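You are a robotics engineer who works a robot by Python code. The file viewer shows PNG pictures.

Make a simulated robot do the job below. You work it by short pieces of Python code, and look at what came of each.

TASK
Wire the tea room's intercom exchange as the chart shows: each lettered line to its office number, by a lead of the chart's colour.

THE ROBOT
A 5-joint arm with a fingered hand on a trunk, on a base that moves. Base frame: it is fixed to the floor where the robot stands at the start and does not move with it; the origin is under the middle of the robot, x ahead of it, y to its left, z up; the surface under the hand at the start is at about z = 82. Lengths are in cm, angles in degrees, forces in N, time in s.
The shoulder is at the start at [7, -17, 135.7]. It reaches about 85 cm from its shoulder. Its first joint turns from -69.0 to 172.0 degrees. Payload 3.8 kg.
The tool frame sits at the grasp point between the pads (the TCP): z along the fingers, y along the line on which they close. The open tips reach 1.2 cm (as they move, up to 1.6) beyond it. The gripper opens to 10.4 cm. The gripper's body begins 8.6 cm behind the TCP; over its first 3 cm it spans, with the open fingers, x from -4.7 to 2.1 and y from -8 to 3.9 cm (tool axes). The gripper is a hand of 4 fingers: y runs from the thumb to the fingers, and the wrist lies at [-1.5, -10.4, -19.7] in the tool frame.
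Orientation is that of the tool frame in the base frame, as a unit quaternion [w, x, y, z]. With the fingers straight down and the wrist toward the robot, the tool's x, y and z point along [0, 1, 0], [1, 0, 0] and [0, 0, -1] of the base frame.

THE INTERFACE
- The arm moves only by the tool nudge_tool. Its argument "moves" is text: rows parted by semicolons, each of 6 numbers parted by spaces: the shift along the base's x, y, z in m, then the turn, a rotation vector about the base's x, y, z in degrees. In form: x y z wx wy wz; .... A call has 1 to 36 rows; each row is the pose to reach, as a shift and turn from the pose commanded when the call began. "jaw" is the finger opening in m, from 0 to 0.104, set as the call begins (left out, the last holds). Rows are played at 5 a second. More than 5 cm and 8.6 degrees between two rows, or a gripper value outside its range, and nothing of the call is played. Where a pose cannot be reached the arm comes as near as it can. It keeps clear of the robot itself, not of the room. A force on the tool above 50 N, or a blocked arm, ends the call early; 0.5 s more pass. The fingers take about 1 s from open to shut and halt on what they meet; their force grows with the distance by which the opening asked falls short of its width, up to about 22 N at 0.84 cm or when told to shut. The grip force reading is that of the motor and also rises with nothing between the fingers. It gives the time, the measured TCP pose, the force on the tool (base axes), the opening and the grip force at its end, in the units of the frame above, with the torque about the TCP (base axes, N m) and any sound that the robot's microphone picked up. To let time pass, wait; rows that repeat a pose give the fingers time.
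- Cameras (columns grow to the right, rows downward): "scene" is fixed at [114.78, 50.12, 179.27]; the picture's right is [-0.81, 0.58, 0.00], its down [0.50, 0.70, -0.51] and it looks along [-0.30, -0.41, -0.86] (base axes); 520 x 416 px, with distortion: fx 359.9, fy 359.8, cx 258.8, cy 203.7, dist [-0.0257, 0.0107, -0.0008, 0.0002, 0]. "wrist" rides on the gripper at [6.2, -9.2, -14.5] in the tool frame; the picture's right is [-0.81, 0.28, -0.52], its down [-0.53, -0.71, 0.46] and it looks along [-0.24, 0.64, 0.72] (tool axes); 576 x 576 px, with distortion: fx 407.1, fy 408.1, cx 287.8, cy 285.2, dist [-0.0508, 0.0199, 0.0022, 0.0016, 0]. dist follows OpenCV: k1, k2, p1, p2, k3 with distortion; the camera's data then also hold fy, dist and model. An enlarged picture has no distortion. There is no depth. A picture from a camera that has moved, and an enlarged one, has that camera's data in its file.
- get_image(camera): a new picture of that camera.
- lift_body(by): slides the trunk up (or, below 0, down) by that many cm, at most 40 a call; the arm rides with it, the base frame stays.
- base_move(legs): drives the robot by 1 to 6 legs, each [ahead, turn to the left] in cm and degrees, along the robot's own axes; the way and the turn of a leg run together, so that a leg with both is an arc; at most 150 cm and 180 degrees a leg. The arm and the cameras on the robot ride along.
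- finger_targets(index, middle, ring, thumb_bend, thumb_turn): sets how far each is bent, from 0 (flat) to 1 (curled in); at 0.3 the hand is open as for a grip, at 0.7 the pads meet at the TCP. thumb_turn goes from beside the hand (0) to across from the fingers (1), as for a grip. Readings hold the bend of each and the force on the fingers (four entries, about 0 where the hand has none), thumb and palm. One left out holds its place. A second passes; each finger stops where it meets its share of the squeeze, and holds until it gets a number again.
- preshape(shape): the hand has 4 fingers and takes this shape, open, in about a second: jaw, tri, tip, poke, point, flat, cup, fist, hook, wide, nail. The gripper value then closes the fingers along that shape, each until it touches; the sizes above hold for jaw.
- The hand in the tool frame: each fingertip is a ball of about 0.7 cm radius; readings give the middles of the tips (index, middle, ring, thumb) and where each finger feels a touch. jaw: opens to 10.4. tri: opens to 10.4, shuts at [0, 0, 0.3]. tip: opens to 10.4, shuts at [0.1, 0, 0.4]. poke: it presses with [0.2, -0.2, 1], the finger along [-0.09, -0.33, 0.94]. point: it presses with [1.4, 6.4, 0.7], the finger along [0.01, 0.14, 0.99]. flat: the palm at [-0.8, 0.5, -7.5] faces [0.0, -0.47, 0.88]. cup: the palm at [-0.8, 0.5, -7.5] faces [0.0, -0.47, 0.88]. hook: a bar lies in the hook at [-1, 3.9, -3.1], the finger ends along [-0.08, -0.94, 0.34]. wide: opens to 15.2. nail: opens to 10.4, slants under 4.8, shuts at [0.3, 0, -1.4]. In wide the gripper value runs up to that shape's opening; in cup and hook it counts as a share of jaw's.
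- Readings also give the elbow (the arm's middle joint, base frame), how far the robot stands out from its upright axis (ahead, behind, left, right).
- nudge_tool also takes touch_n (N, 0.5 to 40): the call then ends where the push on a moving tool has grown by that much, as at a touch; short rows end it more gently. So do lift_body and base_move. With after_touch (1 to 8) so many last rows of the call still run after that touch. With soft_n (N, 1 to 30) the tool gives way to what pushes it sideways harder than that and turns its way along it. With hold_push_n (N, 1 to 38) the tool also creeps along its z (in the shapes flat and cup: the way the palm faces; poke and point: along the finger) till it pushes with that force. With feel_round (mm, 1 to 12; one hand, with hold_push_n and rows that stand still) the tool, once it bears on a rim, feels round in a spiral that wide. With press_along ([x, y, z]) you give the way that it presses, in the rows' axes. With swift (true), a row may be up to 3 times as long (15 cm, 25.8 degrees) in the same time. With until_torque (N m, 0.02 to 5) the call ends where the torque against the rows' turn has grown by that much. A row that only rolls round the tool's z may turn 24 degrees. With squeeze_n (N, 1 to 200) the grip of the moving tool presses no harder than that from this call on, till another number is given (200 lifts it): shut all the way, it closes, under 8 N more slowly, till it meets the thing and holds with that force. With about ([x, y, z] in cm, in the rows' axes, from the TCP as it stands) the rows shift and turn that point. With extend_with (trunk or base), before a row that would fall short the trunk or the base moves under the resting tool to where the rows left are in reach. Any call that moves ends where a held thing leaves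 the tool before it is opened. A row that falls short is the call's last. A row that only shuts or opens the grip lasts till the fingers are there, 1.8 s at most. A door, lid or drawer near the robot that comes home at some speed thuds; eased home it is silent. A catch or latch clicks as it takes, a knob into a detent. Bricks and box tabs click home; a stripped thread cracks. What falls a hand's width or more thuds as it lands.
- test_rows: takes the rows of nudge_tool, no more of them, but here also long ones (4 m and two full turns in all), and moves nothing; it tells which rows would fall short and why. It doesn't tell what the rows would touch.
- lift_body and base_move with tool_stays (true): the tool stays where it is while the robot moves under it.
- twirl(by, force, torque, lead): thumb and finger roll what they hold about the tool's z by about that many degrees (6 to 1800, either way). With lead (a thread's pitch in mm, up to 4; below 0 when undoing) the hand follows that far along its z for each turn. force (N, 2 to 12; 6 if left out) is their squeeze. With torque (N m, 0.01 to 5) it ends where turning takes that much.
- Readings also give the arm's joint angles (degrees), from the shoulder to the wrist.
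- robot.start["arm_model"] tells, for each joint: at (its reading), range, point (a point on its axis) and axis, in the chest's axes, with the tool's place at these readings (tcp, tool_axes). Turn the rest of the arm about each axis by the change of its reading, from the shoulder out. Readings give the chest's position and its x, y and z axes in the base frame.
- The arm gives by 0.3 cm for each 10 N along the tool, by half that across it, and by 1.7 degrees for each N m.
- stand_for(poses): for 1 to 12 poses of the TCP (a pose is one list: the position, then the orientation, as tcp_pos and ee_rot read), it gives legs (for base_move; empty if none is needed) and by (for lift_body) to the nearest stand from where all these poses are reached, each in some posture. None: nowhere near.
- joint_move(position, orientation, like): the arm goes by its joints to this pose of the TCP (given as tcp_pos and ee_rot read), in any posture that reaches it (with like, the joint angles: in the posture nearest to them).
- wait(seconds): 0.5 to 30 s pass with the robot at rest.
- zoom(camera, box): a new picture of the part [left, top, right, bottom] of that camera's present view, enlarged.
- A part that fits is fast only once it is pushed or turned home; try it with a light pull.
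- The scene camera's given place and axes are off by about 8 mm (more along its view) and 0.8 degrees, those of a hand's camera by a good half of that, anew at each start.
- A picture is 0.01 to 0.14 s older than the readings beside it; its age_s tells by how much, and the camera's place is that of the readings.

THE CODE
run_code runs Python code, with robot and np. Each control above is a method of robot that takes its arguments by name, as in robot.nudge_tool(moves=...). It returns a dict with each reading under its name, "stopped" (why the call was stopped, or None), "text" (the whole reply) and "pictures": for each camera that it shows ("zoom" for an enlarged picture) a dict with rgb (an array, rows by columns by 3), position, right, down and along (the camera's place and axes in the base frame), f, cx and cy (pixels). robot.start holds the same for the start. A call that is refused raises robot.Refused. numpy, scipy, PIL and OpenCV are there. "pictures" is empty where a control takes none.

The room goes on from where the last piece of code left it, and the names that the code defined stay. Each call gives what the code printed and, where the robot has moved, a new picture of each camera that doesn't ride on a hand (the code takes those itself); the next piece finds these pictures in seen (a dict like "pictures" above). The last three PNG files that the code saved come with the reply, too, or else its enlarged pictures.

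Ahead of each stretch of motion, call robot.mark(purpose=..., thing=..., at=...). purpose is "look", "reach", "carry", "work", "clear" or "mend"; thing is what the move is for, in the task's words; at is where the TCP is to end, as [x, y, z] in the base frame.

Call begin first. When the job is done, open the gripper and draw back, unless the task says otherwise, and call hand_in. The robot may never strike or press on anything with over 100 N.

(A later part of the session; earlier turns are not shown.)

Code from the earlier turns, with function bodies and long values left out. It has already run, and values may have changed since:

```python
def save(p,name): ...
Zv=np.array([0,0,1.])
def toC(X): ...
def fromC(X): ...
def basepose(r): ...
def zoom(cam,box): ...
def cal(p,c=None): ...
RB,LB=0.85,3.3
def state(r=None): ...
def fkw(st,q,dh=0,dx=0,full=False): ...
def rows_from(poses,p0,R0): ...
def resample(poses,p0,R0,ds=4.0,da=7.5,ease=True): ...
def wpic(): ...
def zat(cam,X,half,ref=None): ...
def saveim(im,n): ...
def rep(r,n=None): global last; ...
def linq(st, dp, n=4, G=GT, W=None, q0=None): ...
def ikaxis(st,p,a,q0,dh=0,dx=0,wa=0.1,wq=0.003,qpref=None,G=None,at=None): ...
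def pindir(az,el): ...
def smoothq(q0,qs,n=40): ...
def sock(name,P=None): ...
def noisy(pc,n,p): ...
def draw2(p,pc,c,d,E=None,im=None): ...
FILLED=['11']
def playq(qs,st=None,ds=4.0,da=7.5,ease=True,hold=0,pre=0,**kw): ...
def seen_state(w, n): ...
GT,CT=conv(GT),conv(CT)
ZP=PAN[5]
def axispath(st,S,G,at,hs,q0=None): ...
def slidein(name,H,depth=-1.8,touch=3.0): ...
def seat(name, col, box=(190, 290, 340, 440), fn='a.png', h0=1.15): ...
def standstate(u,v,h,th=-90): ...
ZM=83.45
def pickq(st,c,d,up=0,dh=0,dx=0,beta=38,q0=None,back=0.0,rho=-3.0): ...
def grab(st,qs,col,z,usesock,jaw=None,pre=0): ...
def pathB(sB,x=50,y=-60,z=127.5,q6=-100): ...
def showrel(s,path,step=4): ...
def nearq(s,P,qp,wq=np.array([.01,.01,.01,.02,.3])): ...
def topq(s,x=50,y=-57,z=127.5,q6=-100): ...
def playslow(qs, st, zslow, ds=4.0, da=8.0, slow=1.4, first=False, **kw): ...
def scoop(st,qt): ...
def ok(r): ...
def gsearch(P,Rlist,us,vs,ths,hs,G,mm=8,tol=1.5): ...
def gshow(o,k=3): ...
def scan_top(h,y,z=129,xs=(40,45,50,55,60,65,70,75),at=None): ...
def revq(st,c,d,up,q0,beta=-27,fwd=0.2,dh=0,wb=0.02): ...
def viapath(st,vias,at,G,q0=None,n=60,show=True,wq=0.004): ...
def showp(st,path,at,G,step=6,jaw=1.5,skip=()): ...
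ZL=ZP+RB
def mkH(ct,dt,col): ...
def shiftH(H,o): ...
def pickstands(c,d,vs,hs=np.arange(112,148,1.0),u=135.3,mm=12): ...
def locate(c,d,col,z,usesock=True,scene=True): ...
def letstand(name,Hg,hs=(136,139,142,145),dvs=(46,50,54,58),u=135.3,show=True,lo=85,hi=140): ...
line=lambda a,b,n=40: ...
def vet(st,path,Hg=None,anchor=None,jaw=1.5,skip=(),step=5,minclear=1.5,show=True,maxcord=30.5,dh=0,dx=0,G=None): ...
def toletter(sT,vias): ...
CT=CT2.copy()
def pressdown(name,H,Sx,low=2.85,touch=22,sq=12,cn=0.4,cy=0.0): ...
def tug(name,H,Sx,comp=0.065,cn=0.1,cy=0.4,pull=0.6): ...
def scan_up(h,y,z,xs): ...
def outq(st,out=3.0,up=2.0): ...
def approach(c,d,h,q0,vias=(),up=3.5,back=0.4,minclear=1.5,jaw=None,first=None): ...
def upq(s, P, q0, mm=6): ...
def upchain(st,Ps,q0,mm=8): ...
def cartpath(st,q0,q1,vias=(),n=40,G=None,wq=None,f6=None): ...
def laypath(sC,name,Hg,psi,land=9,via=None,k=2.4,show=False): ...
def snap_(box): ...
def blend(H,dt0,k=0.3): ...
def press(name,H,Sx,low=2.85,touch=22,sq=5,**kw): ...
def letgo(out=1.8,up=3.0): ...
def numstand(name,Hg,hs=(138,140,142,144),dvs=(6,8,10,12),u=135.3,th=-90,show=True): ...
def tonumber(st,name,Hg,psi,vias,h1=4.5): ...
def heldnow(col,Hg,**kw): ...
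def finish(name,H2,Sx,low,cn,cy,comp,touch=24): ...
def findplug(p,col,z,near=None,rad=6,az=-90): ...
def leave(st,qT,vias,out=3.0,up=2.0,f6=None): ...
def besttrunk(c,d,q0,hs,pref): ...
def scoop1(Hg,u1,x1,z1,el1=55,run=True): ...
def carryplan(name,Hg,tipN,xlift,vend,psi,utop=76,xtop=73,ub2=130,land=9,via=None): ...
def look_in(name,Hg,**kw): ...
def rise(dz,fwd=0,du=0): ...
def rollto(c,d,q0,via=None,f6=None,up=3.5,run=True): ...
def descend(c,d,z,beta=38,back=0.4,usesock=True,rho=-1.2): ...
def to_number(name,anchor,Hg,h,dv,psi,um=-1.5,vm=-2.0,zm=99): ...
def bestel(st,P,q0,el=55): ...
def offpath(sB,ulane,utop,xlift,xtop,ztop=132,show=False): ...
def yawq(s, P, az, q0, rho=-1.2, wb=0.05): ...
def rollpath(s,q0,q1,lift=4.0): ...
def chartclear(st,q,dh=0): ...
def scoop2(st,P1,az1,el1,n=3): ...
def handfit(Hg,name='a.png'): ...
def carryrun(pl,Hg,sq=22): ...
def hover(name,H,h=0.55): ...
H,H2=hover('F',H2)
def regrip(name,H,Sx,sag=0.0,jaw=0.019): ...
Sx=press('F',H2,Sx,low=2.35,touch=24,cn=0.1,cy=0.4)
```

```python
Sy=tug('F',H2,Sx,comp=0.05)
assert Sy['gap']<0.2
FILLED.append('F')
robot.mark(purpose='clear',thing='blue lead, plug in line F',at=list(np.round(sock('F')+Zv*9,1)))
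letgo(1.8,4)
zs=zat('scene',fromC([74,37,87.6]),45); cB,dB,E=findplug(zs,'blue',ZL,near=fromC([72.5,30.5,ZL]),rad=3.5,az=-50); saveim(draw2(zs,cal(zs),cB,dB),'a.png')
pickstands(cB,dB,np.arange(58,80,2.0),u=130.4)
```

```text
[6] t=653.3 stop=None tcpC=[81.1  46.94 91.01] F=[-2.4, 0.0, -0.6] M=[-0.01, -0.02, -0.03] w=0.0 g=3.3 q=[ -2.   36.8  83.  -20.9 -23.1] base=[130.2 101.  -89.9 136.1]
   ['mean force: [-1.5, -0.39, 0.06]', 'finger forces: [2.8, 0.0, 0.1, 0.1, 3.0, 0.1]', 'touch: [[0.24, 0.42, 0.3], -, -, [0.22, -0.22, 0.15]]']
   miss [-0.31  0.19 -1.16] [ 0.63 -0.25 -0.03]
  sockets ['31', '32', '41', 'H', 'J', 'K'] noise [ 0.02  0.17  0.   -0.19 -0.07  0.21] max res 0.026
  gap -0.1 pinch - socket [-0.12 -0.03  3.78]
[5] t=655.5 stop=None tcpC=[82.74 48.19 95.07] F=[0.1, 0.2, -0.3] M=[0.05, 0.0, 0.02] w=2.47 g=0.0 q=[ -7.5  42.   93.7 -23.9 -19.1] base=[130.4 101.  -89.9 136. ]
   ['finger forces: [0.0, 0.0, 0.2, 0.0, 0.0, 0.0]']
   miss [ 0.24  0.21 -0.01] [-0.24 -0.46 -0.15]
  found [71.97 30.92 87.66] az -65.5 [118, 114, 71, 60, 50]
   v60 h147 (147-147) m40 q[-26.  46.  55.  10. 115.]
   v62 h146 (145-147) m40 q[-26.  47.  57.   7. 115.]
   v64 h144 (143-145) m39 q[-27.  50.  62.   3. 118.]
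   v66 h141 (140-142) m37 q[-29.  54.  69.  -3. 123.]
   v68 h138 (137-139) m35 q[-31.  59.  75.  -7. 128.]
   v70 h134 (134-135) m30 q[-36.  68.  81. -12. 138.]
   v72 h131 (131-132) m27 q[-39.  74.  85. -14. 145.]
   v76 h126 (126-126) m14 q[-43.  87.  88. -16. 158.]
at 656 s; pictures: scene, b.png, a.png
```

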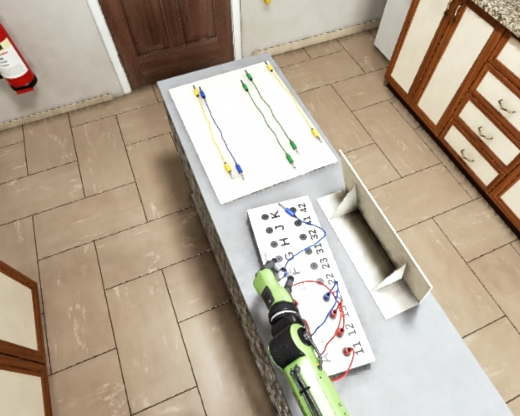

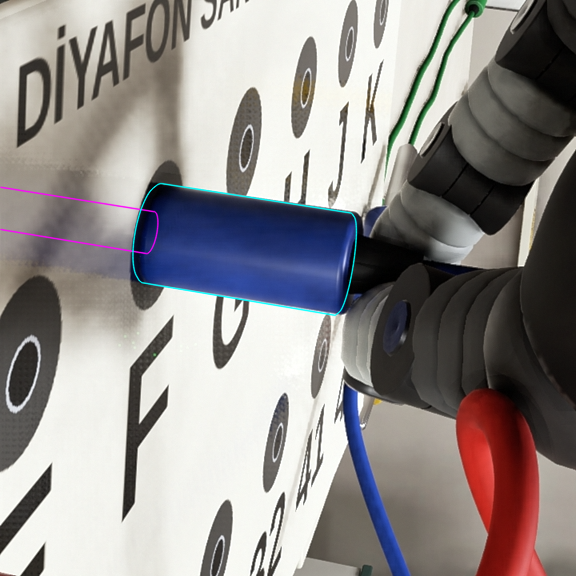

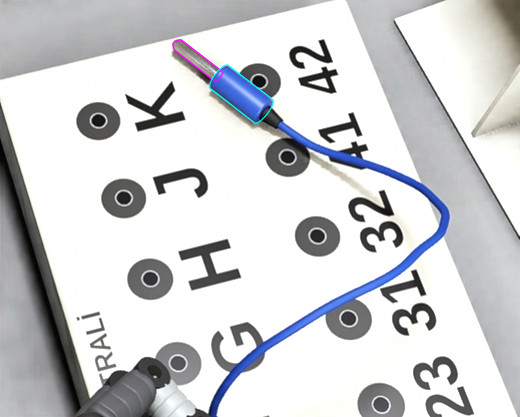

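```python
robot.mark(purpose='reach',thing='blue lead, plug for office 22',at=list(np.round(cB,1)))
r=robot.lift_body(by=5.5); rep(r)
r=robot.base_move(legs=[[round(basepose(last)[1]-66,1),0]]); rep(r)
zs=zat('scene',fromC([74,37,87.6]),45); cB,dB,E=findplug(zs,'blue',ZL,near=cB,rad=3.5,az=-60)
st=state(); qP,ep,er=pickq(st,cB,dB,3.5,q0=np.array([-29,54,69,-3,123.]),back=0.4,rho=-1.0); print(qP.round(),er.round(1))
p2=rollpath(st,st['q'],qP,lift=4); assert vet(st,p2,jaw=2.6,step=8)
r=playq(p2,st,jaw=0.026,squeeze_n=8)
c3,d3=locate(cB,dB,'blue',ZL,usesock=True); save(wpic(),'b.png')
st,qs,e=descend(c3,d3,ZL,rho=-0.8)
```

```text
[None] t=656.5 stop=None tcpC=[ 82.79  48.12 100.74] F=[-0.6, -0.7, 0.2] M=[0.01, -0.01, -0.01] w=2.47 g=0.1 q=[ -7.5  42.   93.7 -23.8 -19.1] base=[130.4 101.  -89.9 141.6]
   ['finger forces: [0.0, 0.0, 0.1, 0.0, 0.0, 0.0]']
[None] t=659.0 stop=None tcpC=[ 82.03  13.36 100.76] F=[-0.5, 0.5, 0.3] M=[-0.01, 0.04, 0.01] w=2.47 g=0.0 q=[ -7.5  42.1  93.8 -24.  -19. ] base=[130.2  65.8 -90.5 141.4]
   ['finger forces: [0.1, 0.0, 0.0, 0.1, 0.0, 0.0]']
  found [71.97 30.92 87.66] az -65.6 [116, 69, 58, 55, 51]
[-36.  62.  75.  -2. 131.] [ 3.   3.1 -0.7]
    [-17.  53.  93. -20.  10.] [77.7 17.8 98.7] az-31 el-75 ('panel', 11.7, 6) m 49 
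    [-25.  61.  92. -16.  40.] [76.6 21.4 97.1] az-22 el-58 ('panel', 8.9, 6) m 41 
    [-30.  62.  90. -11.  69.] [77.8 24.5 94.6] az-27 el-35 ('panel', 6.1, 6) m 36 
    [-34.  62.  84.  -7. 100.] [76.2 28.1 92.2] az-41 el-16 ('panel', 4.1, 6) m 32 
    [-36.  62.  75.  -2. 131.] [71.8 31.3 91.2] az-62 el-1 ('panel', 3.4, 0) m 30 
  vet {'cl': 3.4, 'cord': 0.0, 'tip': 99.0, 'dq': 3.9, 'm': 29.7} OK
[18] t=662.9 stop=None tcpC=[71.8  31.54 91.82] F=[1.3, -0.6, -0.6] M=[0.0, 0.02, -0.03] w=2.47 g=0.0 q=[-36.   61.9  74.6  -1.9 130.6] base=[130.2  65.7 -90.5 141.6]
   ['finger forces: [0.1, 0.0, 0.0, 0.0, 0.0, 0.0]']
   miss [ 0.1  -0.04 -0.11] [ 0.01 -0.14 -0.1 ]
  scores [84, 84, 84, 84, 84, 54, 52, 35, 33]
  fit: edges [array([28, 15, 15,  5])] cost 2.4 dims 
  moved by [0.02 0.07 0.  ] 0.1 now [71.98 30.99 87.67] -65.5
  from 3.32 side 0.14 [-28.  53.  68.  -1. 120.] roll -1.0 yaw 0.9 pitch -0.1 ('panel', 0.7, 13) margin 38
at 663 s; pictures: scene, a.png, b.png
```

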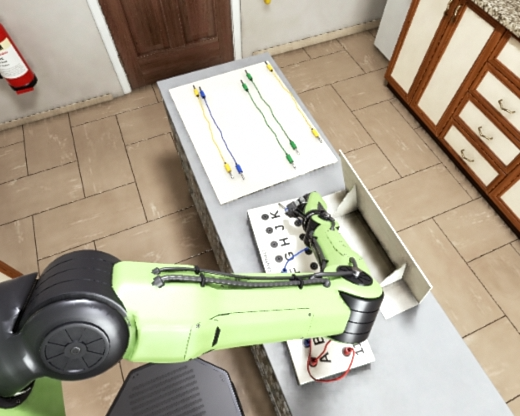

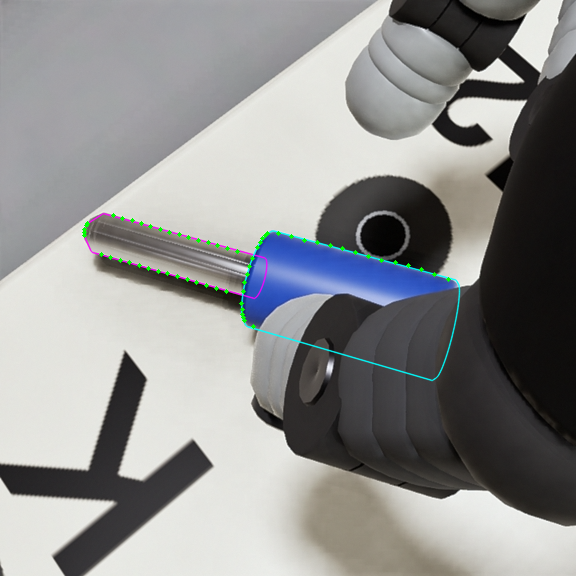

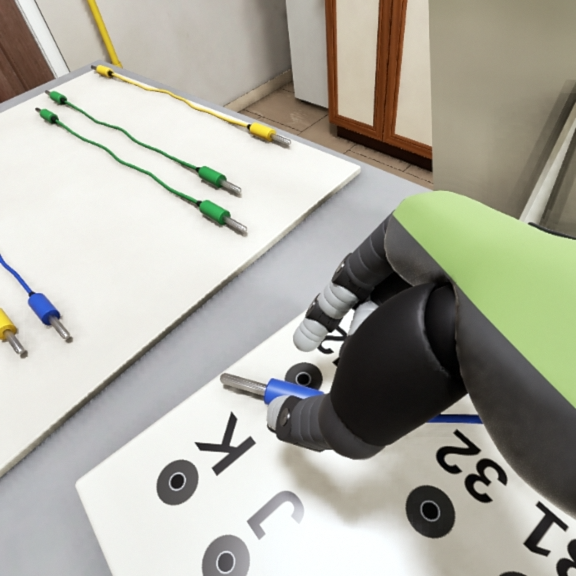

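```python
ct,dt=grab(st,qs,'blue',ZL,True)
Hg=mkH(ct,dt,'blue')
numstand('22',Hg,hs=(141.5,),dvs=(6,8,10,12),u=130.2)
```

```text
[17] t=666.7 stop=stopped in row 17: the force on the tool changed by as much as was asked; the commanded pose now lies on the row's line, as far along as the tool got tcpC=[71.7  31.57 88.2 ] F=[-0.4, -0.5, 0.4] M=[0.03, -0.04, 0.01] w=2.72 g=0.1 q=[-27.9  53.   67.4  -0.6 119.6] base=[130.2  65.7 -90.5 141.6]
   ['finger forces: [0.1, 0.0, 0.0, 0.0, 0.5, 0.0]', 'touch: [-, -, -, [-0.66, -2.32, 1.2]]', "stopped in row 17: the force on the tool changed by as much as was asked; the commanded pose now lies on the row's line, as far along as the tool got"]
[[-0.05, 2.02, 0.29], [-0.83, -0.32, -4.75], [-2.51, -0.73, -5.55], [-0.03, -2.03, 0.31]]
  grip point over the axis -0.23 rho -0.8
[5] t=668.2 stop=None tcpC=[71.69 31.35 88.19] F=[-0.8, -0.2, 1.9] M=[-0.03, 0.01, -0.01] w=1.05 g=8.1 q=[-27.4  52.6  67.   -0.6 119.1] base=[130.3  65.7 -90.5 141.6]
   ['mean force: [-0.65, 0.56, 3.78]', 'finger forces: [8.7, 0.0, 0.0, 0.0, 8.5, 0.1]', 'touch: [[-0.03, 0.78, 0.56], -, -, [-0.03, -0.83, 0.47]]']
   miss [-0.01 -0.12 -0.01] [ 0.03 -0.08 -0.07]
[[0.16, 1.25, 0.32], [-0.69, -0.44, -5.16], [-2.48, -0.72, -5.93], [0.16, -1.21, 0.28]] contacts outward [0.31 0.27]
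  sockets ['32', 'K'] noise [ 0.06  0.18  0.   -0.02 -0.01 -0.09] max res 0.006
  scores [85, 85, 85, 85, 44, 34, 33, 33, 32, 29]
  fit: edges [array([28, 14, 14,  5])] cost 0.9 dims 
  in hand [ 0.24 -0.08  0.78] [ 0.79 -0.03  0.61] angle 37.8 height 0.01 0.005
  depth -0.29
   (141.5, 58.5, 16.0, 15, 0.0, ('F', 2.8, 10), array([ -34.,   47.,   91., -100.,   73.]))
   (141.5, 60.5, 14.0, 12, 0.0, ('F', 3.0, 10), array([ -29.,   46.,   88., -103.,   71.]))
   (141.5, 62.5, 10.0, 10, 0.0, ('panel', 3.2, 1), array([ -22.,   45.,   83., -105.,   69.]))
   (141.5, 64.5, 6.0, 7, 0.0, ('panel', 3.2, 1), array([ -15.,   43.,   77., -108.,   68.]))
at 668 s; pictures: scene, b.png
```

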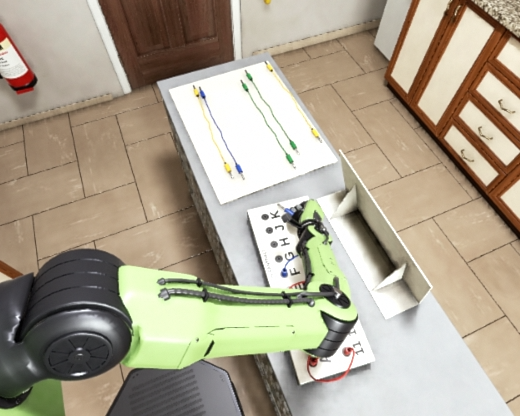

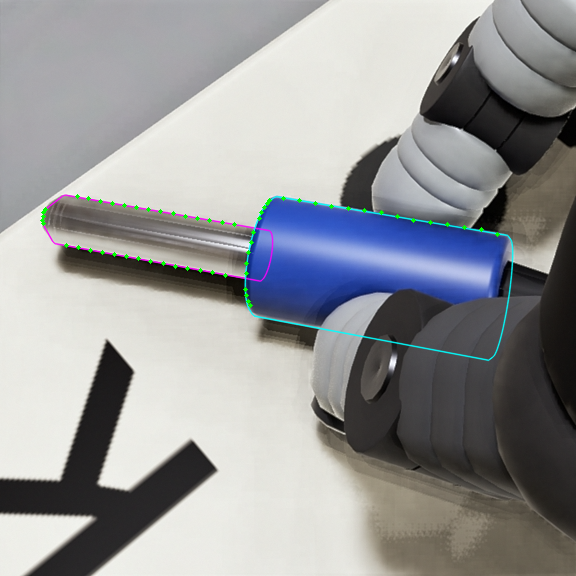

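```python
def firm():
    return 22 if last['grip_force']<5.5 else 14
def to_number(name,anchor,Hg,h,dv,psi,um=-1.5,vm=-2.0,zm=99,run=True):
    S=sock(name); Sc=toC(S); ub,vb,th,hb=basepose(last); dh=h-hb; st=state(); vT=Sc[1]+dv; dvb=vb-vT
    if abs(dh)<=2: dh=0; h=hb
    s1=dict(st); s1['c']=st['c']+Zv*dh
    def mid(s):
        q1=s['q'] if dh>2 else linq(s,[0,0,2.5],1)[0]; p,R=fkw(s,q1); P0=toC(p+R@GT); Pm=np.array([Sc[0]+um,Sc[1]+vm,zm])
        qm,ep,ea=ikaxis(s,fromC(Pm),pindir(-88,-45),np.array([-35,58,102,-85,100.]),wa=0.03,wq=0.01,at=Hg['dt'])
        return smoothq(s['q'],([] if dh>2 else [q1])+cartpath(s,q1,qm,[(0.45,[(P0[0]+Pm[0])/2,P0[1]*0.6+Pm[1]*0.4,max(P0[2]+3,96.5)])],n=6))
    p1=mid(s1); g1=vet(s1,p1,Hg,anchor,maxcord=33.5,minclear=0.2,show=not run)
    sT=standstate(ub,vT,h,th); sT['q']=p1[-1]; g2=vet(sT,[p1[-1]],Hg,anchor,maxcord=33.5,show=False)
    P0=toC(fkw(sT,p1[-1])[0]); p2=tonumber(sT,name,Hg,psi,[(0.5,[Sc[0]+um,(P0[1]+Sc[1])/2,zm])]); g3=vet(sT,p2,Hg,anchor,maxcord=33.5,show=not run)
    if not run: return
    assert g1 and g2 and g3
    robot.mark(purpose='carry',thing=f"{Hg['col']} lead, plug for office {name}",at=list(np.round(S+Zv*7,1)))
    if abs(dh)>2: r=robot.lift_body(by=round(dh,1)); rep(r); ok(r)
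    st=state(); r=playq(mid(st),st,**(dict(squeeze_n=firm()) if dh>2 else {})); ok(r)
    r=robot.base_move(legs=[[round(basepose(last)[1]-vT,1),0]]); rep(r); ok(r)
    st=state(); P0=toC(st['p']); p2=tonumber(st,name,Hg,psi,[(0.5,[Sc[0]+um,(P0[1]+Sc[1])/2,zm])]); assert vet(st,p2,Hg,anchor,maxcord=33.5,show=False)
    r=playq(p2,st,**({} if dh>2 else dict(squeeze_n=firm()))); ok(r); print(r['fingertips'])
to_number('22','F',Hg,141.5,7,15,run=False)
```

```text
[-35.  61.  75.  -5. 126.] [71.7 31.4 90.7] az-60 el-3 ('panel', 3.0, 0) m 31  tip3.7 cord21
    [-45.  72.  84. -13. 126.] [71.6 32.9 92.4] az-53 el-16 ('panel', 4.7, 6) m 21  tip4.5 cord20
    [-54.  82.  91. -23. 126.] [71.8 34.4 93.3] az-47 el-29 ('panel', 5.5, 6) m 12  tip4.3 cord20
    [-62.  92.  97. -36. 124.] [71.6 35.8 94.1] az-42 el-43 ('panel', 6.2, 6) m 4  tip4.1 cord19
    [-64.  93. 104. -51. 124.] [71.8 37.2 95.2] az-49 el-51 ('panel', 7.2, 6) m 2  tip4.8 cord19
    [-64.  89. 110. -67. 123.] [71.8 40.7 96.7] az-64 el-55 ('panel', 8.6, 6) m 2  tip6.0 cord17
    [-64.  84. 116. -84. 124.] [72.  45.9 98.4] az-84 el-57 ('F', 9.2, 6) m 2  tip7.5 cord17
    [-58.  73. 117. -96. 124.] [71.9 50.5 99. ] az-105 el-53 ('21', 8.4, 6) m 8  tip8.3 cord18
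  vet {'cl': 0.6, 'cord': 21.2, 'tip': 1.7, 'dq': 3.4, 'm': 2.0} BAD
  vet {'cl': 9.8, 'cord': 16.7, 'tip': 8.3, 'dq': 0.0, 'm': 8.1} OK
    [-57.  72. 117. -97. 116.] [71.9 45.5 99. ] az-107 el-59 ('F', 9.6, 6) m 9  tip8.0 cord17
    [-56.  70. 116. -99. 108.] [71.9 46.7 99. ] az-109 el-66 ('F', 9.5, 6) m 10  tip7.7 cord17
    [ -55.   68.  115. -100.  101.] [71.9 47.8 99. ] az-114 el-72 ('F', 9.7, 7) m 11  tip7.6 cord17
    [ -53.   66.  114. -102.   93.] [72.  48.9 98.8] az-120 el-77 ('21', 9.1, 6) m 13  tip7.2 cord17
    [ -50.   63.  112. -103.   87.] [72.3 49.9 98.2] az-129 el-81 ('21', 8.1, 6) m 12  tip6.6 cord17
    [ -46.   59.  110. -104.   80.] [72.7 50.7 97.4] az-145 el-85 ('21', 7.0, 6) m 11  tip5.7 cord16
    [ -43.   56.  107. -105.   74.] [73.2 51.4 96.5] az141 el-88 ('21', 6.0, 6) m 10  tip4.8 cord16
    [ -42.   53.  103. -101.   74.] [73.2 52.7 93.7] az137 el-90 ('21', 3.2, 6) m 14  tip2.0 cord15
  vet {'cl': 3.2, 'cord': 17.3, 'tip': 2.0, 'dq': 1.6, 'm': 8.2} OK
at 668 s; pictures: none, as the robot has not moved
```

```python
numstand('22',Hg,hs=(134,138,141.5,145),dvs=(3,5,7,13.2),u=130.2)
st=state()
def plan_num(name,anchor,Hg,st,vT,h,psi,Pm,azm=-88,elm=-45,show=True,zm=99,um=-1.0):
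    S=sock(name); Sc=toC(S); ub,vb,th,hb=basepose(last); dh=h-hb if abs(h-hb)>1.5 else 0; s=dict(st); s['c']=st['c']+Zv*dh
    q1=s['q'] if dh>2 else linq(s,[0,0,2.5],1)[0]
    qm,ep,ea=ikaxis(s,fromC(Pm),pindir(azm,elm),np.array([-35,58,102,-70,105.]),wa=0.03,wq=0.01,at=Hg['dt'])
    p1=smoothq(s['q'],([] if dh>2 else [q1])+[qm]); g1=vet(s,p1,Hg,anchor,maxcord=33.5,minclear=0.2,show=show,step=8)
    sT=standstate(ub,vT,hb+dh,th); sT['q']=qm; g2=vet(sT,[qm],Hg,anchor,maxcord=33.5,show=False)
    P0=toC(fkw(sT,qm)[0]); p2=tonumber(sT,name,Hg,psi,[(0.55,[Sc[0]+um,P0[1]*0.4+Sc[1]*0.6,zm])]); g3=vet(sT,p2,Hg,anchor,maxcord=33.5,show=show,step=5)
    return dict(name=name,anchor=anchor,dh=dh,p1=p1,vT=vT,psi=psi,zm=zm,um=um,good=g1 and g2 and g3)
pn=plan_num('22','F',Hg,st,59,141.5,15,[72,36,96.5])
```

```text
(134, 65.7, 38.0, 2, 1.7, ('F', 2.3, 10), array([ -40.,   58.,  110., -104.,   69.]))
   (138, 55.5, 28.0, 2, 1.7, ('F', 2.4, 10), array([-52.,  55., 106., -96.,  82.]))
   (138, 57.5, 28.0, 2, 0.1, ('F', 2.4, 10), array([-48.,  54., 105., -98.,  79.]))
   (138, 59.5, 26.0, 7, 0.0, ('F', 2.4, 10), array([ -43.,   53.,  103., -100.,   75.]))
   (138, 65.7, 18.0, 5, 0.0, ('F', 3.0, 10), array([ -22.,   48.,   91., -110.,   66.]))
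   (141.5, 55.5, 18.0, 12, 0.0, ('F', 2.7, 10), array([-41.,  48.,  94., -97.,  77.]))
   (141.5, 57.5, 16.0, 16, 0.0, ('F', 2.8, 10), array([-37.,  47.,  92., -99.,  75.]))
   (141.5, 59.5, 16.0, 13, 0.0, ('F', 2.9, 10), array([ -31.,   46.,   90., -102.,   72.]))
   (141.5, 65.7, 2.0, 6, 0.0, ('panel', 3.2, 1), array([ -10.,   43.,   72., -109.,   68.]))
   (145, 55.5, 8.0, 18, 0.0, ('panel', 3.2, 1), array([-31.,  43.,  81., -96.,  75.]))
   (145, 57.5, 6.0, 16, 0.0, ('panel', 3.2, 1), array([-26.,  42.,  78., -98.,  74.]))
   (145, 59.5, 4.0, 13, 0.0, ('panel', 3.2, 1), array([ -21.,   42.,   74., -100.,   72.]))
   (145, 65.7, -12.0, 6, 0.0, ('panel', 3.2, 1), array([   7.,   39.,   41., -103.,   71.]))
    [-33.  59.  76.  -6. 126.] [72.9 29.9 90.6] az-61 el-0 ('panel', 2.9, 0) m 33  tip3.9 cord21
    [-33.  60.  84. -16. 125.] [75.1 28.  91.8] az-62 el-3 ('panel', 4.2, 0) m 33  tip5.0 cord21
    [-32.  60.  92. -32. 122.] [75.5 27.9 92.7] az-66 el-10 ('panel', 4.9, 6) m 34  tip5.2 cord21
    [-32.  60.  99. -53. 115.] [74.1 30.3 93.8] az-73 el-23 ('panel', 5.9, 6) m 34  tip5.3 cord20
    [-30.  61. 105. -79. 101.] [72.  36.  96.5] az-85 el-43 ('panel', 8.3, 6) m 36  tip6.4 cord18
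  vet {'cl': 0.4, 'cord': 21.2, 'tip': 1.4, 'dq': 3.6, 'm': 33.2} OK
  vet {'cl': 8.3, 'cord': 22.6, 'tip': 6.4, 'dq': 0.0, 'm': 35.6} OK
    [-36.  65. 108. -82.  99.] [72.  31.8 97.4] az-83 el-51 ('panel', 9.1, 6) m 30  tip6.9 cord22
    [-42.  68. 112. -84.  96.] [72.1 34.7 98.1] az-82 el-59 ('panel', 9.8, 6) m 24  tip7.2 cord20
    [-48.  71. 114. -88.  92.] [72.2 38.  98.7] az-81 el-69 ('panel', 10.5, 6) m 18  tip7.4 cord19
    [-52.  71. 116. -93.  87.] [72.3 42.3 99.1] az-83 el-79 ('F', 10.2, 6) m 14  tip7.5 cord18
    [-52.  67. 116. -98.  82.] [72.7 46.6 98.6] az-94 el-85 ('F', 9.0, 6) m 14  tip6.9 cord17
    [ -49.   61.  112. -101.   78.] [73.  49.2 97.6] az-130 el-88 ('21', 8.1, 6) m 14  tip5.9 cord16
    [ -44.   57.  108. -105.   74.] [73.2 51.2 96.6] az140 el-88 ('21', 6.1, 6) m 10  tip4.9 cord16
    [ -43.   53.  103. -100.   75.] [73.2 52.7 93.7] az138 el-90 ('21', 3.2, 6) m 15  tip2.0 cord15
  vet {'cl': 3.2, 'cord': 22.4, 'tip': 2.0, 'dq': 1.7, 'm': 10.2} OK
at 668 s; pictures: none, as the robot has not moved
```

```python
def run_num(pn,Hg):
    name=pn['name']; S=sock(name); Sc=toC(S)
    robot.mark(purpose='carry',thing=f"{Hg['col']} lead, plug for office {name}",at=list(np.round(S+Zv*7,1)))
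    if pn['dh']>2: r=robot.lift_body(by=round(pn['dh'],1)); rep(r); ok(r)
    r=playq(pn['p1'],state()); ok(r)
    if pn['dh']<-1 or 1<pn['dh']<=2: r=robot.lift_body(by=round(pn['dh'],1)); rep(r); ok(r)
    dv=basepose(last)[1]-pn['vT']
    if abs(dv)>1: r=robot.base_move(legs=[[round(dv,1),0]]); rep(r); ok(r)
    st=state(); P0=toC(st['p']); p2=tonumber(st,name,Hg,pn['psi'],[(0.55,[Sc[0]+pn['um'],P0[1]*0.4+Sc[1]*0.6,pn['zm']])]); assert vet(st,p2,Hg,pn['anchor'],maxcord=33.5,show=False)
    r=playq(p2,st,squeeze_n=firm()); ok(r); print(r['fingertips'])
run_num(pn,Hg)
H,H2=look_in('22',Hg)
```

```text
[10] t=670.8 stop=None tcpC=[72.44 35.87 96.92] F=[-0.7, -1.2, -0.9] M=[0.0, -0.01, 0.0] w=0.86 g=3.2 q=[-31.   60.9 105.2 -79.  102. ] base=[130.2  65.7 -90.5 141.6]
   ['finger forces: [3.3, 0.0, 0.1, 0.0, 3.4, 0.1]', 'touch: [[0.08, 0.7, 0.45], -, -, [0.07, -0.69, 0.36]]']
   miss [ 0.06  0.08 -0.29] [-0.11 -0.05  0.34]
[None] t=672.4 stop=None tcpC=[72.45 29.36 97.11] F=[0.5, 0.8, -0.1] M=[-0.01, -0.01, 0.0] w=0.86 g=3.3 q=[-30.1  60.3 105.  -79.7 101.1] base=[130.   59.2 -90.5 141.4]
   ['finger forces: [3.3, 0.0, 0.0, 0.0, 3.3, 0.1]', 'touch: [[0.07, 0.73, 0.51], -, -, [0.1, -0.73, 0.39]]']
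  vet {'cl': 3.2, 'cord': 22.2, 'tip': 2.0, 'dq': 1.7, 'm': 9.6} OK
[11] t=675.1 stop=None tcpC=[73.54 51.91 93.93] F=[-0.1, -0.5, 0.4] M=[0.02, 0.01, 0.01] w=0.79 g=9.8 q=[ -42.8   53.1  103.3 -100.9   74.7] base=[130.1  58.9 -90.5 141.5]
   ['finger forces: [9.4, 0.0, 0.0, 0.0, 9.3, 0.0]', 'touch: [[0.02, 0.66, 0.5], -, -, [0.06, -0.69, 0.37]]']
   miss [ 0.02 -0.09 -0.1 ] [ 0.01 -0.22  0.15]
[[0.08, 1.18, 0.38], [-0.82, -0.25, -5.75], [-2.56, -0.42, -6.42], [0.09, -1.19, 0.32]]
  sockets ['31', '32', 'E'] noise [-0.06  0.06  0.08 -0.02  0.04 -0.03] max res 0.005
  scores [91, 91, 91, 91, 91, 38, 34, 34, 31, 28]
  fit: edges [array([28, 17, 15,  5])] cost 1.6 dims 
  in hand [ 0.19 -0.12  0.83] [ 0.8  -0.01  0.59] angle 36.5
  tip - socket [ 0.12 -0.16  1.93] [-0.01 -0.03 -1.  ]
    -0.35 93 0 [ 0.07 -0.12  1.89] [-0.   -0.03 -1.  ] [ 0.16 -0.06  0.92]
    0 93 0 [ 0.07 -0.12  1.89] [-0.   -0.03 -1.  ] [ 0.17 -0.06  0.92]
    0.35 93 0 [ 0.07 -0.12  1.89] [-0.   -0.03 -1.  ] [ 0.17 -0.06  0.92]
  tip - socket [ 0.07 -0.12  1.89] [-0.   -0.03 -1.  ] [ 0.17 -0.06  0.92] [ 0.81 -0.02  0.59]
at 675 s; pictures: scene, a.png, b.png, c.png
```

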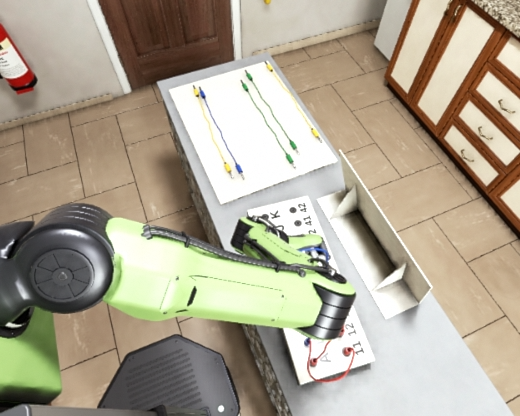

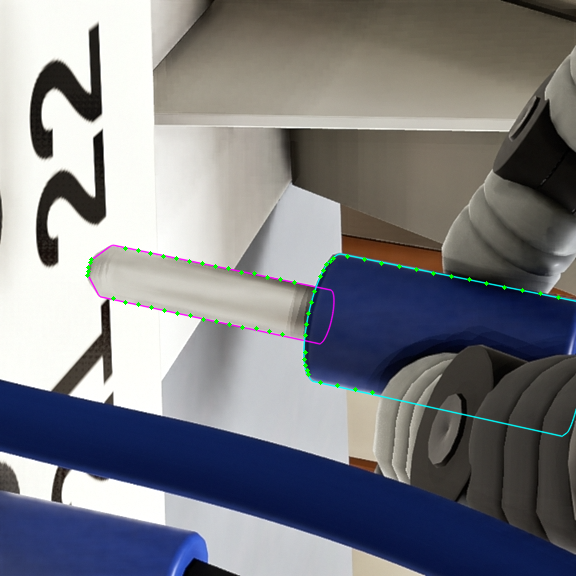

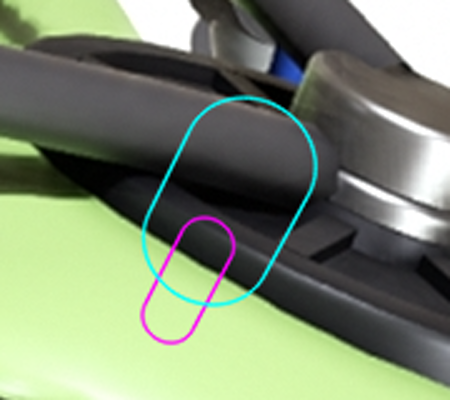

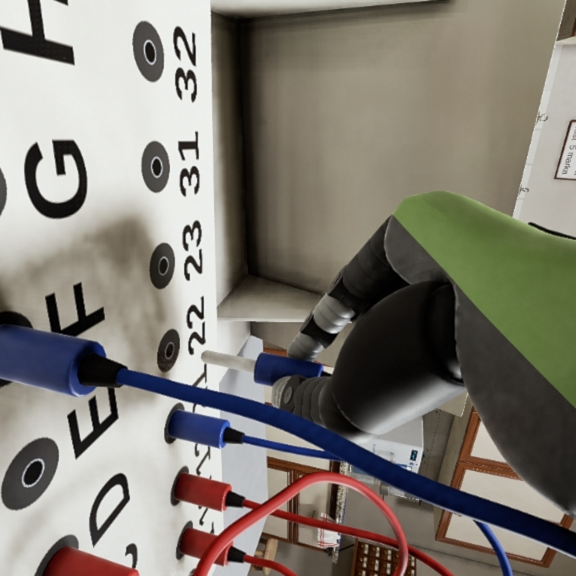

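```python
robot.mark(purpose='work',thing='blue lead, plug into office 22',at=list(np.round(sock('22')+Zv*3.5,1)))
def aim(name,H):
    zw=zoom('wrist',[150,300,290,410]); pw=noisy(cal(zw),H['n'],zw); saveim(draw2(zw,pw,sock(name)+Zv*(4.4+H['tip'][2]-ZP),-Zv),'c.png')
H,H2=hover('22',H2); aim('22',H2)
```

```text
path [ -39.   51.   99. -103.   71.] [ -36.   49.   97. -103.   71.] err 0.0 margin 12
[3] t=676.1 stop=None tcpC=[73.42 51.84 92.61] F=[0.1, -0.9, 0.5] M=[0.04, -0.03, -0.01] w=0.79 g=10.0 q=[ -36.2   49.4   96.8 -102.9   70.9] base=[130.1  58.9 -90.5 141.5]
   ['finger forces: [9.4, 0.1, 0.1, 0.0, 9.3, 0.1]', 'touch: [[-0.07, 0.63, 0.5], -, -, [0.12, -0.67, 0.4]]']
   miss [-0.1   0.02  0.03] [ 0.01  0.06 -0.2 ]
  sockets ['31', '32', 'E'] noise [-0.01  0.04 -0.01 -0.04  0.09 -0.07] max res 0.005
  scores [92, 92, 92, 77, 35, 35, 33, 31, 29, 25]
  fit: edges [array([28, 17, 15,  5])] cost 1.4 dims 
  in hand [ 0.19 -0.11  0.83] [ 0.8  -0.01  0.6 ] angle 37.1
  tip - socket [ 0.06 -0.08  0.59] [-0.01  0.01 -1.  ]
    -0.35 91 26 [ 0.   -0.02  0.55] [-0.01  0.01 -1.  ] [ 0.16 -0.06  0.94]
    0 91 26 [ 0.   -0.02  0.55] [-0.01  0.01 -1.  ] [ 0.16 -0.06  0.94]
    0.35 91 26 [-0.   -0.02  0.55] [-0.01  0.01 -1.  ] [ 0.16 -0.06  0.94]
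  tip - socket [ 0.   -0.02  0.55] [-0.01  0.01 -1.  ] [ 0.16 -0.06  0.94] [ 0.8  -0.01  0.6 ]
at 676 s; pictures: scene, a.png, b.png, c.png
```

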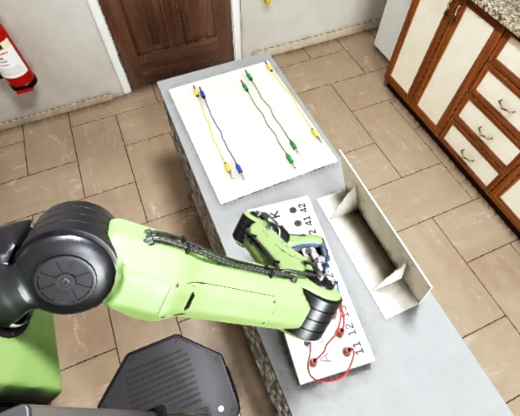

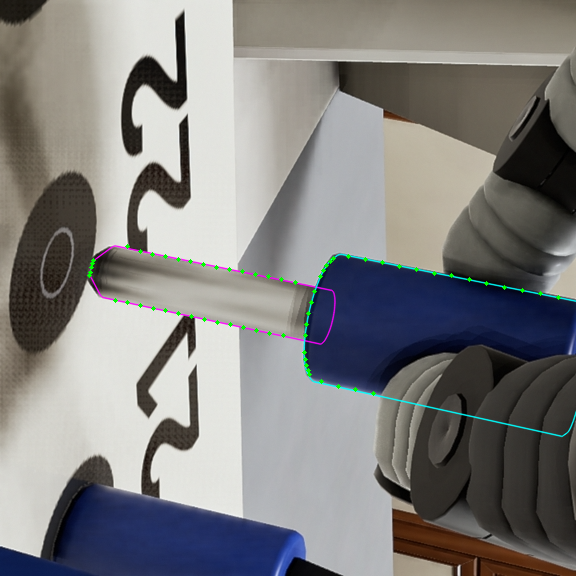

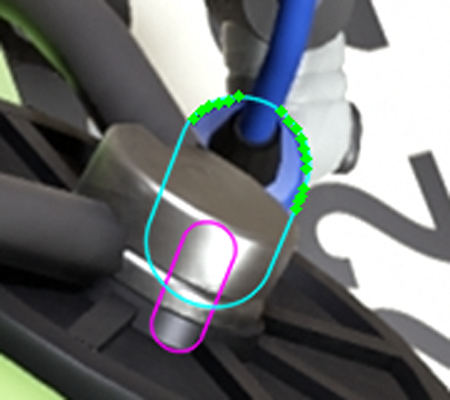

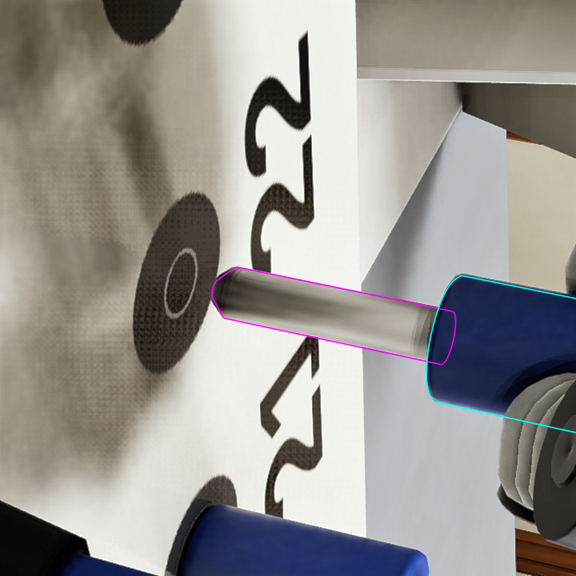

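```python
def slidein(name,H,depth=-1.35,touch=4.0):
    st=seen_state(H['w'],H['n']); S=sock(name); h0=H['tip'][2]-S[2]
    qs=axispath(st,S,H['Gt'],H['dt'],[max(0.4,h0*0.4),0.25,-0.3,-0.8,depth])
    p0,R0=fkw(st,st['q']); P=[fkw(st,q) for q in qs]
    rs=resample(P[:2],p0,R0,0.4,3,False); rs+=resample(P[2:3],*P[1],0.19,3,False); rs+=resample(P[3:],*P[2],0.27,3,False)
    r=robot.nudge_tool(moves=rows_from(rs,p0,R0),touch_n=touch); rep(r,len(rs)); print(r['fingertips'])
    return seat(name,H['col'])
Sx=slidein('22',H2)
```

```text
path [ -38.   50.   98. -101.   71.] [ -32.   47.   91. -102.   70.] err 0.0 margin 13
[8] t=678.5 stop=stopped in row 8: the force on the tool changed by as much as was asked; the commanded pose now lies on the row's line, as far along as the tool got tcpC=[73.27 51.91 90.98] F=[-1.0, 0.5, 3.5] M=[0.02, 0.07, -0.01] w=0.72 g=15.2 q=[ -32.3   47.1   91.2 -101.7   70.1] base=[130.2  58.9 -90.5 141.5]
   ['finger forces: [12.8, 0.0, 0.0, 0.0, 12.9, 0.0]', 'touch: [[0.37, 0.59, 0.59], -, -, [0.13, -0.69, 0.37]]', "stopped in row 8: the force on the tool changed by as much as was asked; the commanded pose now lies on the row's line, as far along as the tool got"]
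[[0.46, 1.07, 0.48], [-0.82, -0.25, -5.75], [-2.51, -0.47, -6.64], [0.09, -1.19, 0.32]]
  sockets ['23', '31'] noise [ 0.09 -0.04  0.02  0.03 -0.02  0.02] max res 0.007
  gap 1.82 pinch - socket [-0.16 -0.55  3.72]
at 678 s; pictures: scene, a.png
```

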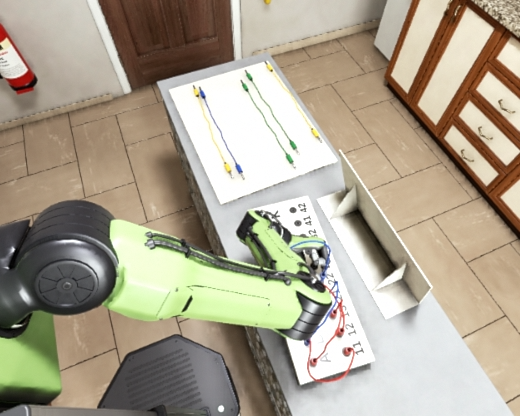

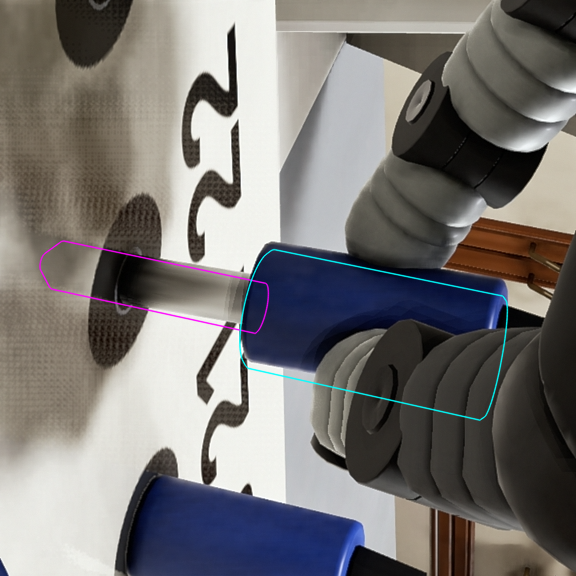

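```python
Sx=finish('22',H2,Sx,2.7,0.15,0.1,0.04)
```

```text
path [ -37.   49.   96. -101.   71.] [ -40.   51.  100. -101.   72.] err 0.0 margin 14
[5] t=680.5 stop=None tcpC=[73.48 52.4  93.04] F=[0.1, -0.1, -1.6] M=[0.03, -0.02, 0.01] w=1.77 g=0.1 q=[ -40.5   51.2  100.  -100.5   72.5] base=[130.1  58.9 -90.5 141.5]
   ['finger forces: [0.1, 0.1, 0.1, 0.0, 0.0, 0.1]']
   miss [-0.02  0.1   0.1 ] [-0.16 -0.02  0.25]
  sockets ['31', 'E'] noise [ 0.08  0.1   0.04  0.   -0.01  0.  ] max res 0.001
  gap 1.86 pinch - socket [0.01 0.1  5.67]
  path [ -40.   51.  100. -101.   72.] [ -40.   51.  100. -101.   72.] err 0.0 margin 14
[6] t=682.2 stop=None tcpC=[73.4  52.33 92.92] F=[-1.6, -0.6, 1.9] M=[0.0, 0.0, -0.02] w=0.0 g=4.7 q=[ -39.7   50.9   99.3 -100.7   72.1] base=[130.1  58.9 -90.5 141.5]
   ['mean force: [-1.4, -0.81, 1.28]', 'finger forces: [9.6, 0.1, 0.0, 0.0, 7.3, 0.1]', 'touch: [[0.18, 0.18, 0.58], -, -, [0.11, -0.64, 0.36]]']
   miss [-0.12  0.04  0.11] [ 0.02  0.25 -0.25]
[[0.25, 0.51, 0.41], [-0.91, -0.32, -5.31], [-2.52, -0.68, -6.18], [0.01, -1.2, 0.43]]
[12] t=684.9 stop=None tcpC=[73.56 52.03 90.62] F=[-7.5, -0.5, 21.5] M=[0.06, 0.11, 0.03] w=0.0 g=5.0 q=[ -30.5   46.    88.9 -102.7   70.4] base=[130.3  58.9 -90.5 141.4]
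   ['finger forces: [24.5, 0.0, 0.0, 0.1, 5.7, 0.0]', 'touch: [[0.19, 0.61, 0.62], -, -, [-0.22, -0.37, 0.36]]', 'heard: snap']
   miss [-0.07 -0.13  0.7 ] [0.45 0.39 0.31]
[[0.13, 0.8, 0.49], [-0.96, -0.24, -5.7], [-2.54, -0.52, -6.4], [-0.3, -0.95, 0.26]]
  sockets ['23', '31'] noise [-0.01 -0.08 -0.14  0.04 -0.02  0.02] max res 0.009
  gap 0.18 pinch - socket [ 0.08 -0.26  3.39]
  force back,y -0.2 7.5 offset back,y 0.28 0.0
at 685 s; pictures: scene, a.png
```

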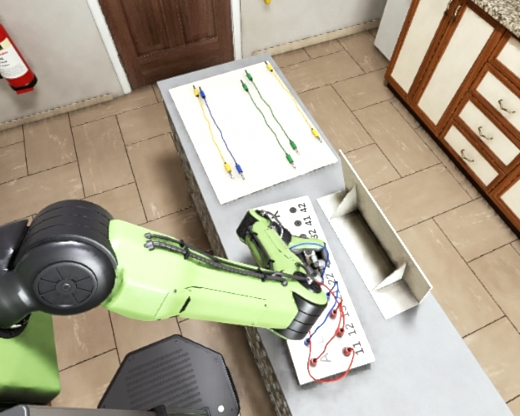

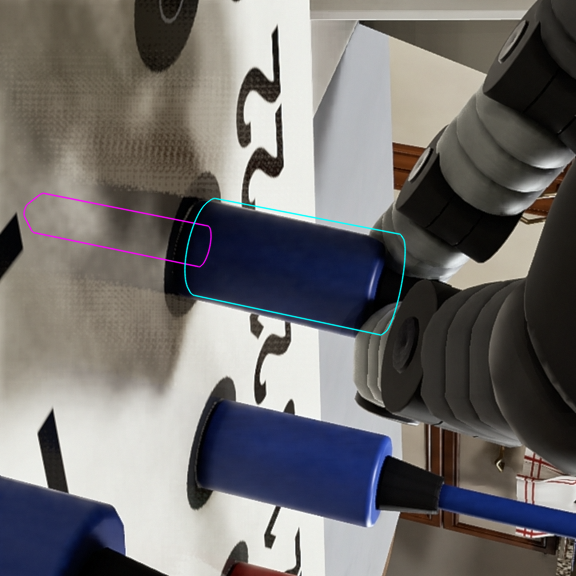

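```python
def tug(name,H,Sx,comp=0.065,cn=0.1,cy=0.4,pull=0.6):
    st=state(); p,R=fkw(st,st['q']); up=max(Sx['F'],0)*comp; at=R.T@(-Zv); P=p+R@CT
    back=-R[:,2]*[1,1,0]; back/=np.linalg.norm(back); yy=R[:,1]*[1,1,0]; c_=back*cn-yy*cy; qs=[]; q=st['q']
    for h in (up,up+0.3+pull):
        q,ep,ea=ikaxis(st,P-c_+Zv*h,-Zv,q,wa=0.1,wq=0.0005,G=CT,at=at); qs.append(q)
    r=playq(qs,st,ds=0.5,da=3,ease=False,hold=2)
    return seat(name,H['col'],box=(170,280,350,460),fn='b.png')
Sy=tug('22',H2,Sx,comp=0.04,cn=0.15,cy=0.1)
FILLED.append('22')
zs=zat('scene',fromC([78,-12,83.5]),75); save(zs,'a.png')
zs=zat('scene',fromC([79,6,83.5]),30); cN,dN,E=findplug(zs,'blue',ZM,near=fromC([79,7,83.45]),rad=2.5,az=90); cY,dY,E=findplug(zs,'yellow',ZM,near=fromC([82,5,83.45]),rad=2.5,az=90)
pickstands(cN,-dN,np.arange(47,63,2.0),u=130.2)
```

```text
[6] t=686.2 stop=None tcpC=[73.46 52.41 91.56] F=[-4.0, 0.5, -1.1] M=[0.01, 0.04, -0.02] w=0.0 g=5.3 q=[ -36.4   48.6   95.3 -100.8   71.5] base=[130.   59.  -90.5 141.5]
   ['mean force: [-3.73, 0.15, -0.57]', 'finger forces: [7.0, 0.0, 0.0, 0.0, 4.1, 0.0]', 'touch: [[0.4, 0.2, 0.39], -, -, [0.37, -0.43, 0.3]]']
   miss [ 0.04  0.26 -0.8 ] [-0.68 -0.79 -0.27]
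  sockets ['31', 'E'] noise [-0.09  0.05 -0.02  0.    0.03 -0.02] max res 0.002
  gap 0.18 pinch - socket [-0.05  0.11  4.23]
  found [78.97  7.88 83.45] az 90.9 [95, 72, 49, 41, 39]
  found [82.23  6.19 83.45] az 91.6 [91, 64, 56, 51, 34]
   v47 h125 (125-126) m16 q[-38.  70. 112. -59. 156.]
   v49 h126 (125-127) m28 q[-29.  61. 108. -59. 144.]
   v51 h127 (126-128) m36 q[-22.  55. 104. -59. 136.]
   v53 h128 (127-129) m43 q[-16.  50.  99. -58. 129.]
   v55 h128 (127-129) m47 q[-11.  47.  97. -58. 124.]
   v57 h128 (127-129) m51 q[ -7.  44.  93. -58. 120.]
   v59 h127 (126-129) m53 q[ -2.  43.  91. -60. 116.]
   v61 h127 (125-128) m56 q[  2.  40.  88. -59. 112.]
at 686 s; pictures: scene, b.png, a.png
```

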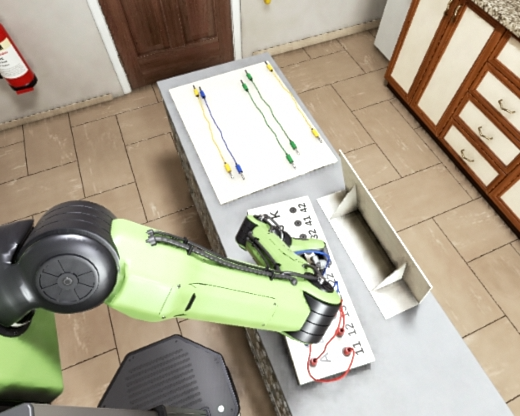

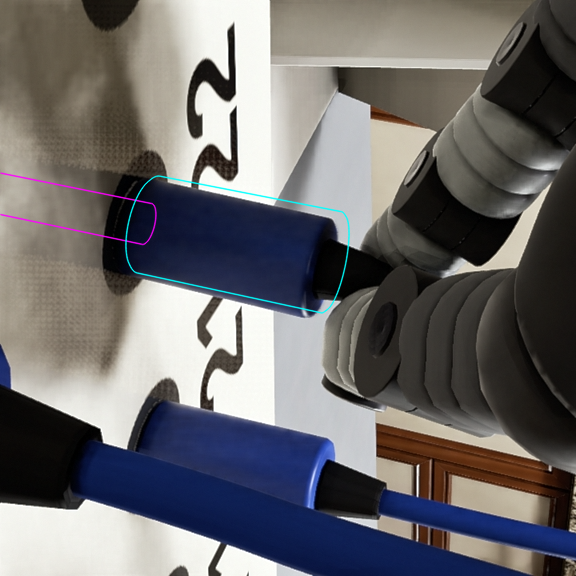

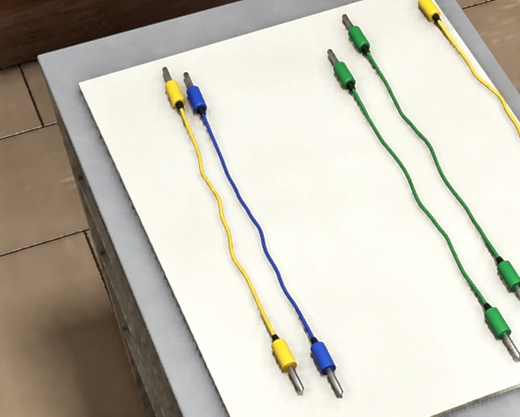

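```python
zs=zat('scene',fromC([75,45,95]),50); save(zs,'a.png'); save(wpic(),'b.png')
st=state(); d_=-dN; cs=cN+fromC([-0.35,0,0]); h=129; s=dict(st); s['c']=st['c']+Zv*(h-st['c'][2])
qT,ep,er=pickq(s,cs,d_,3.5,q0=np.array([-2,43,91,-60,116.]),back=0.0,rho=-1.2); print(qT.round(),er.round(1))
vb=basepose(last)[1]; path=leave(st,qT,[(0.35,[74,vb-23,98])],3,2,f6=lambda a:a**1.3); vet(st,path,jaw=2.6,skip=('22',))
```

```text
[ -1.  43.  94. -62. 115.] [-0.2 -0.3  0. ]
    [ -36.   52.  104. -104.   71.] [73.9 48.  94.3] az-105 el-87 ('F', 4.8, 7) m 11 
    [-37.  58. 111. -99.  79.] [73.9 41.9 96.7] az-93 el-76 ('F', 7.3, 6) m 16 
    [-35.  62. 113. -93.  87.] [74.  34.9 98.1] az-87 el-62 ('panel', 9.8, 6) m 22 
    [-28.  60. 111. -86.  94.] [74.6 28.2 98.7] az-84 el-47 ('panel', 10.3, 6) m 29 
    [-21.  57. 108. -79. 100.] [75.4 22.4 99.1] az-84 el-33 ('panel', 11.1, 6) m 36 
    [-14.  53. 104. -73. 106.] [76.4 17.2 99.3] az-84 el-20 ('panel', 13.6, 6) m 40 
    [ -8.  48.  99. -68. 111.] [77.5 12.4 99.5] az-86 el-9 ('table', 16.0, 6) m 45 
    [ -1.  43.  94. -62. 115.] [78.6  7.9 99.5] az-89 el0 ('table', 16.3, 0) m 50 
  vet {'cl': 3.2, 'cord': 0.0, 'tip': 99.0, 'dq': 2.0, 'm': 10.4} OK
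at 686 s; pictures: a.png, b.png
```

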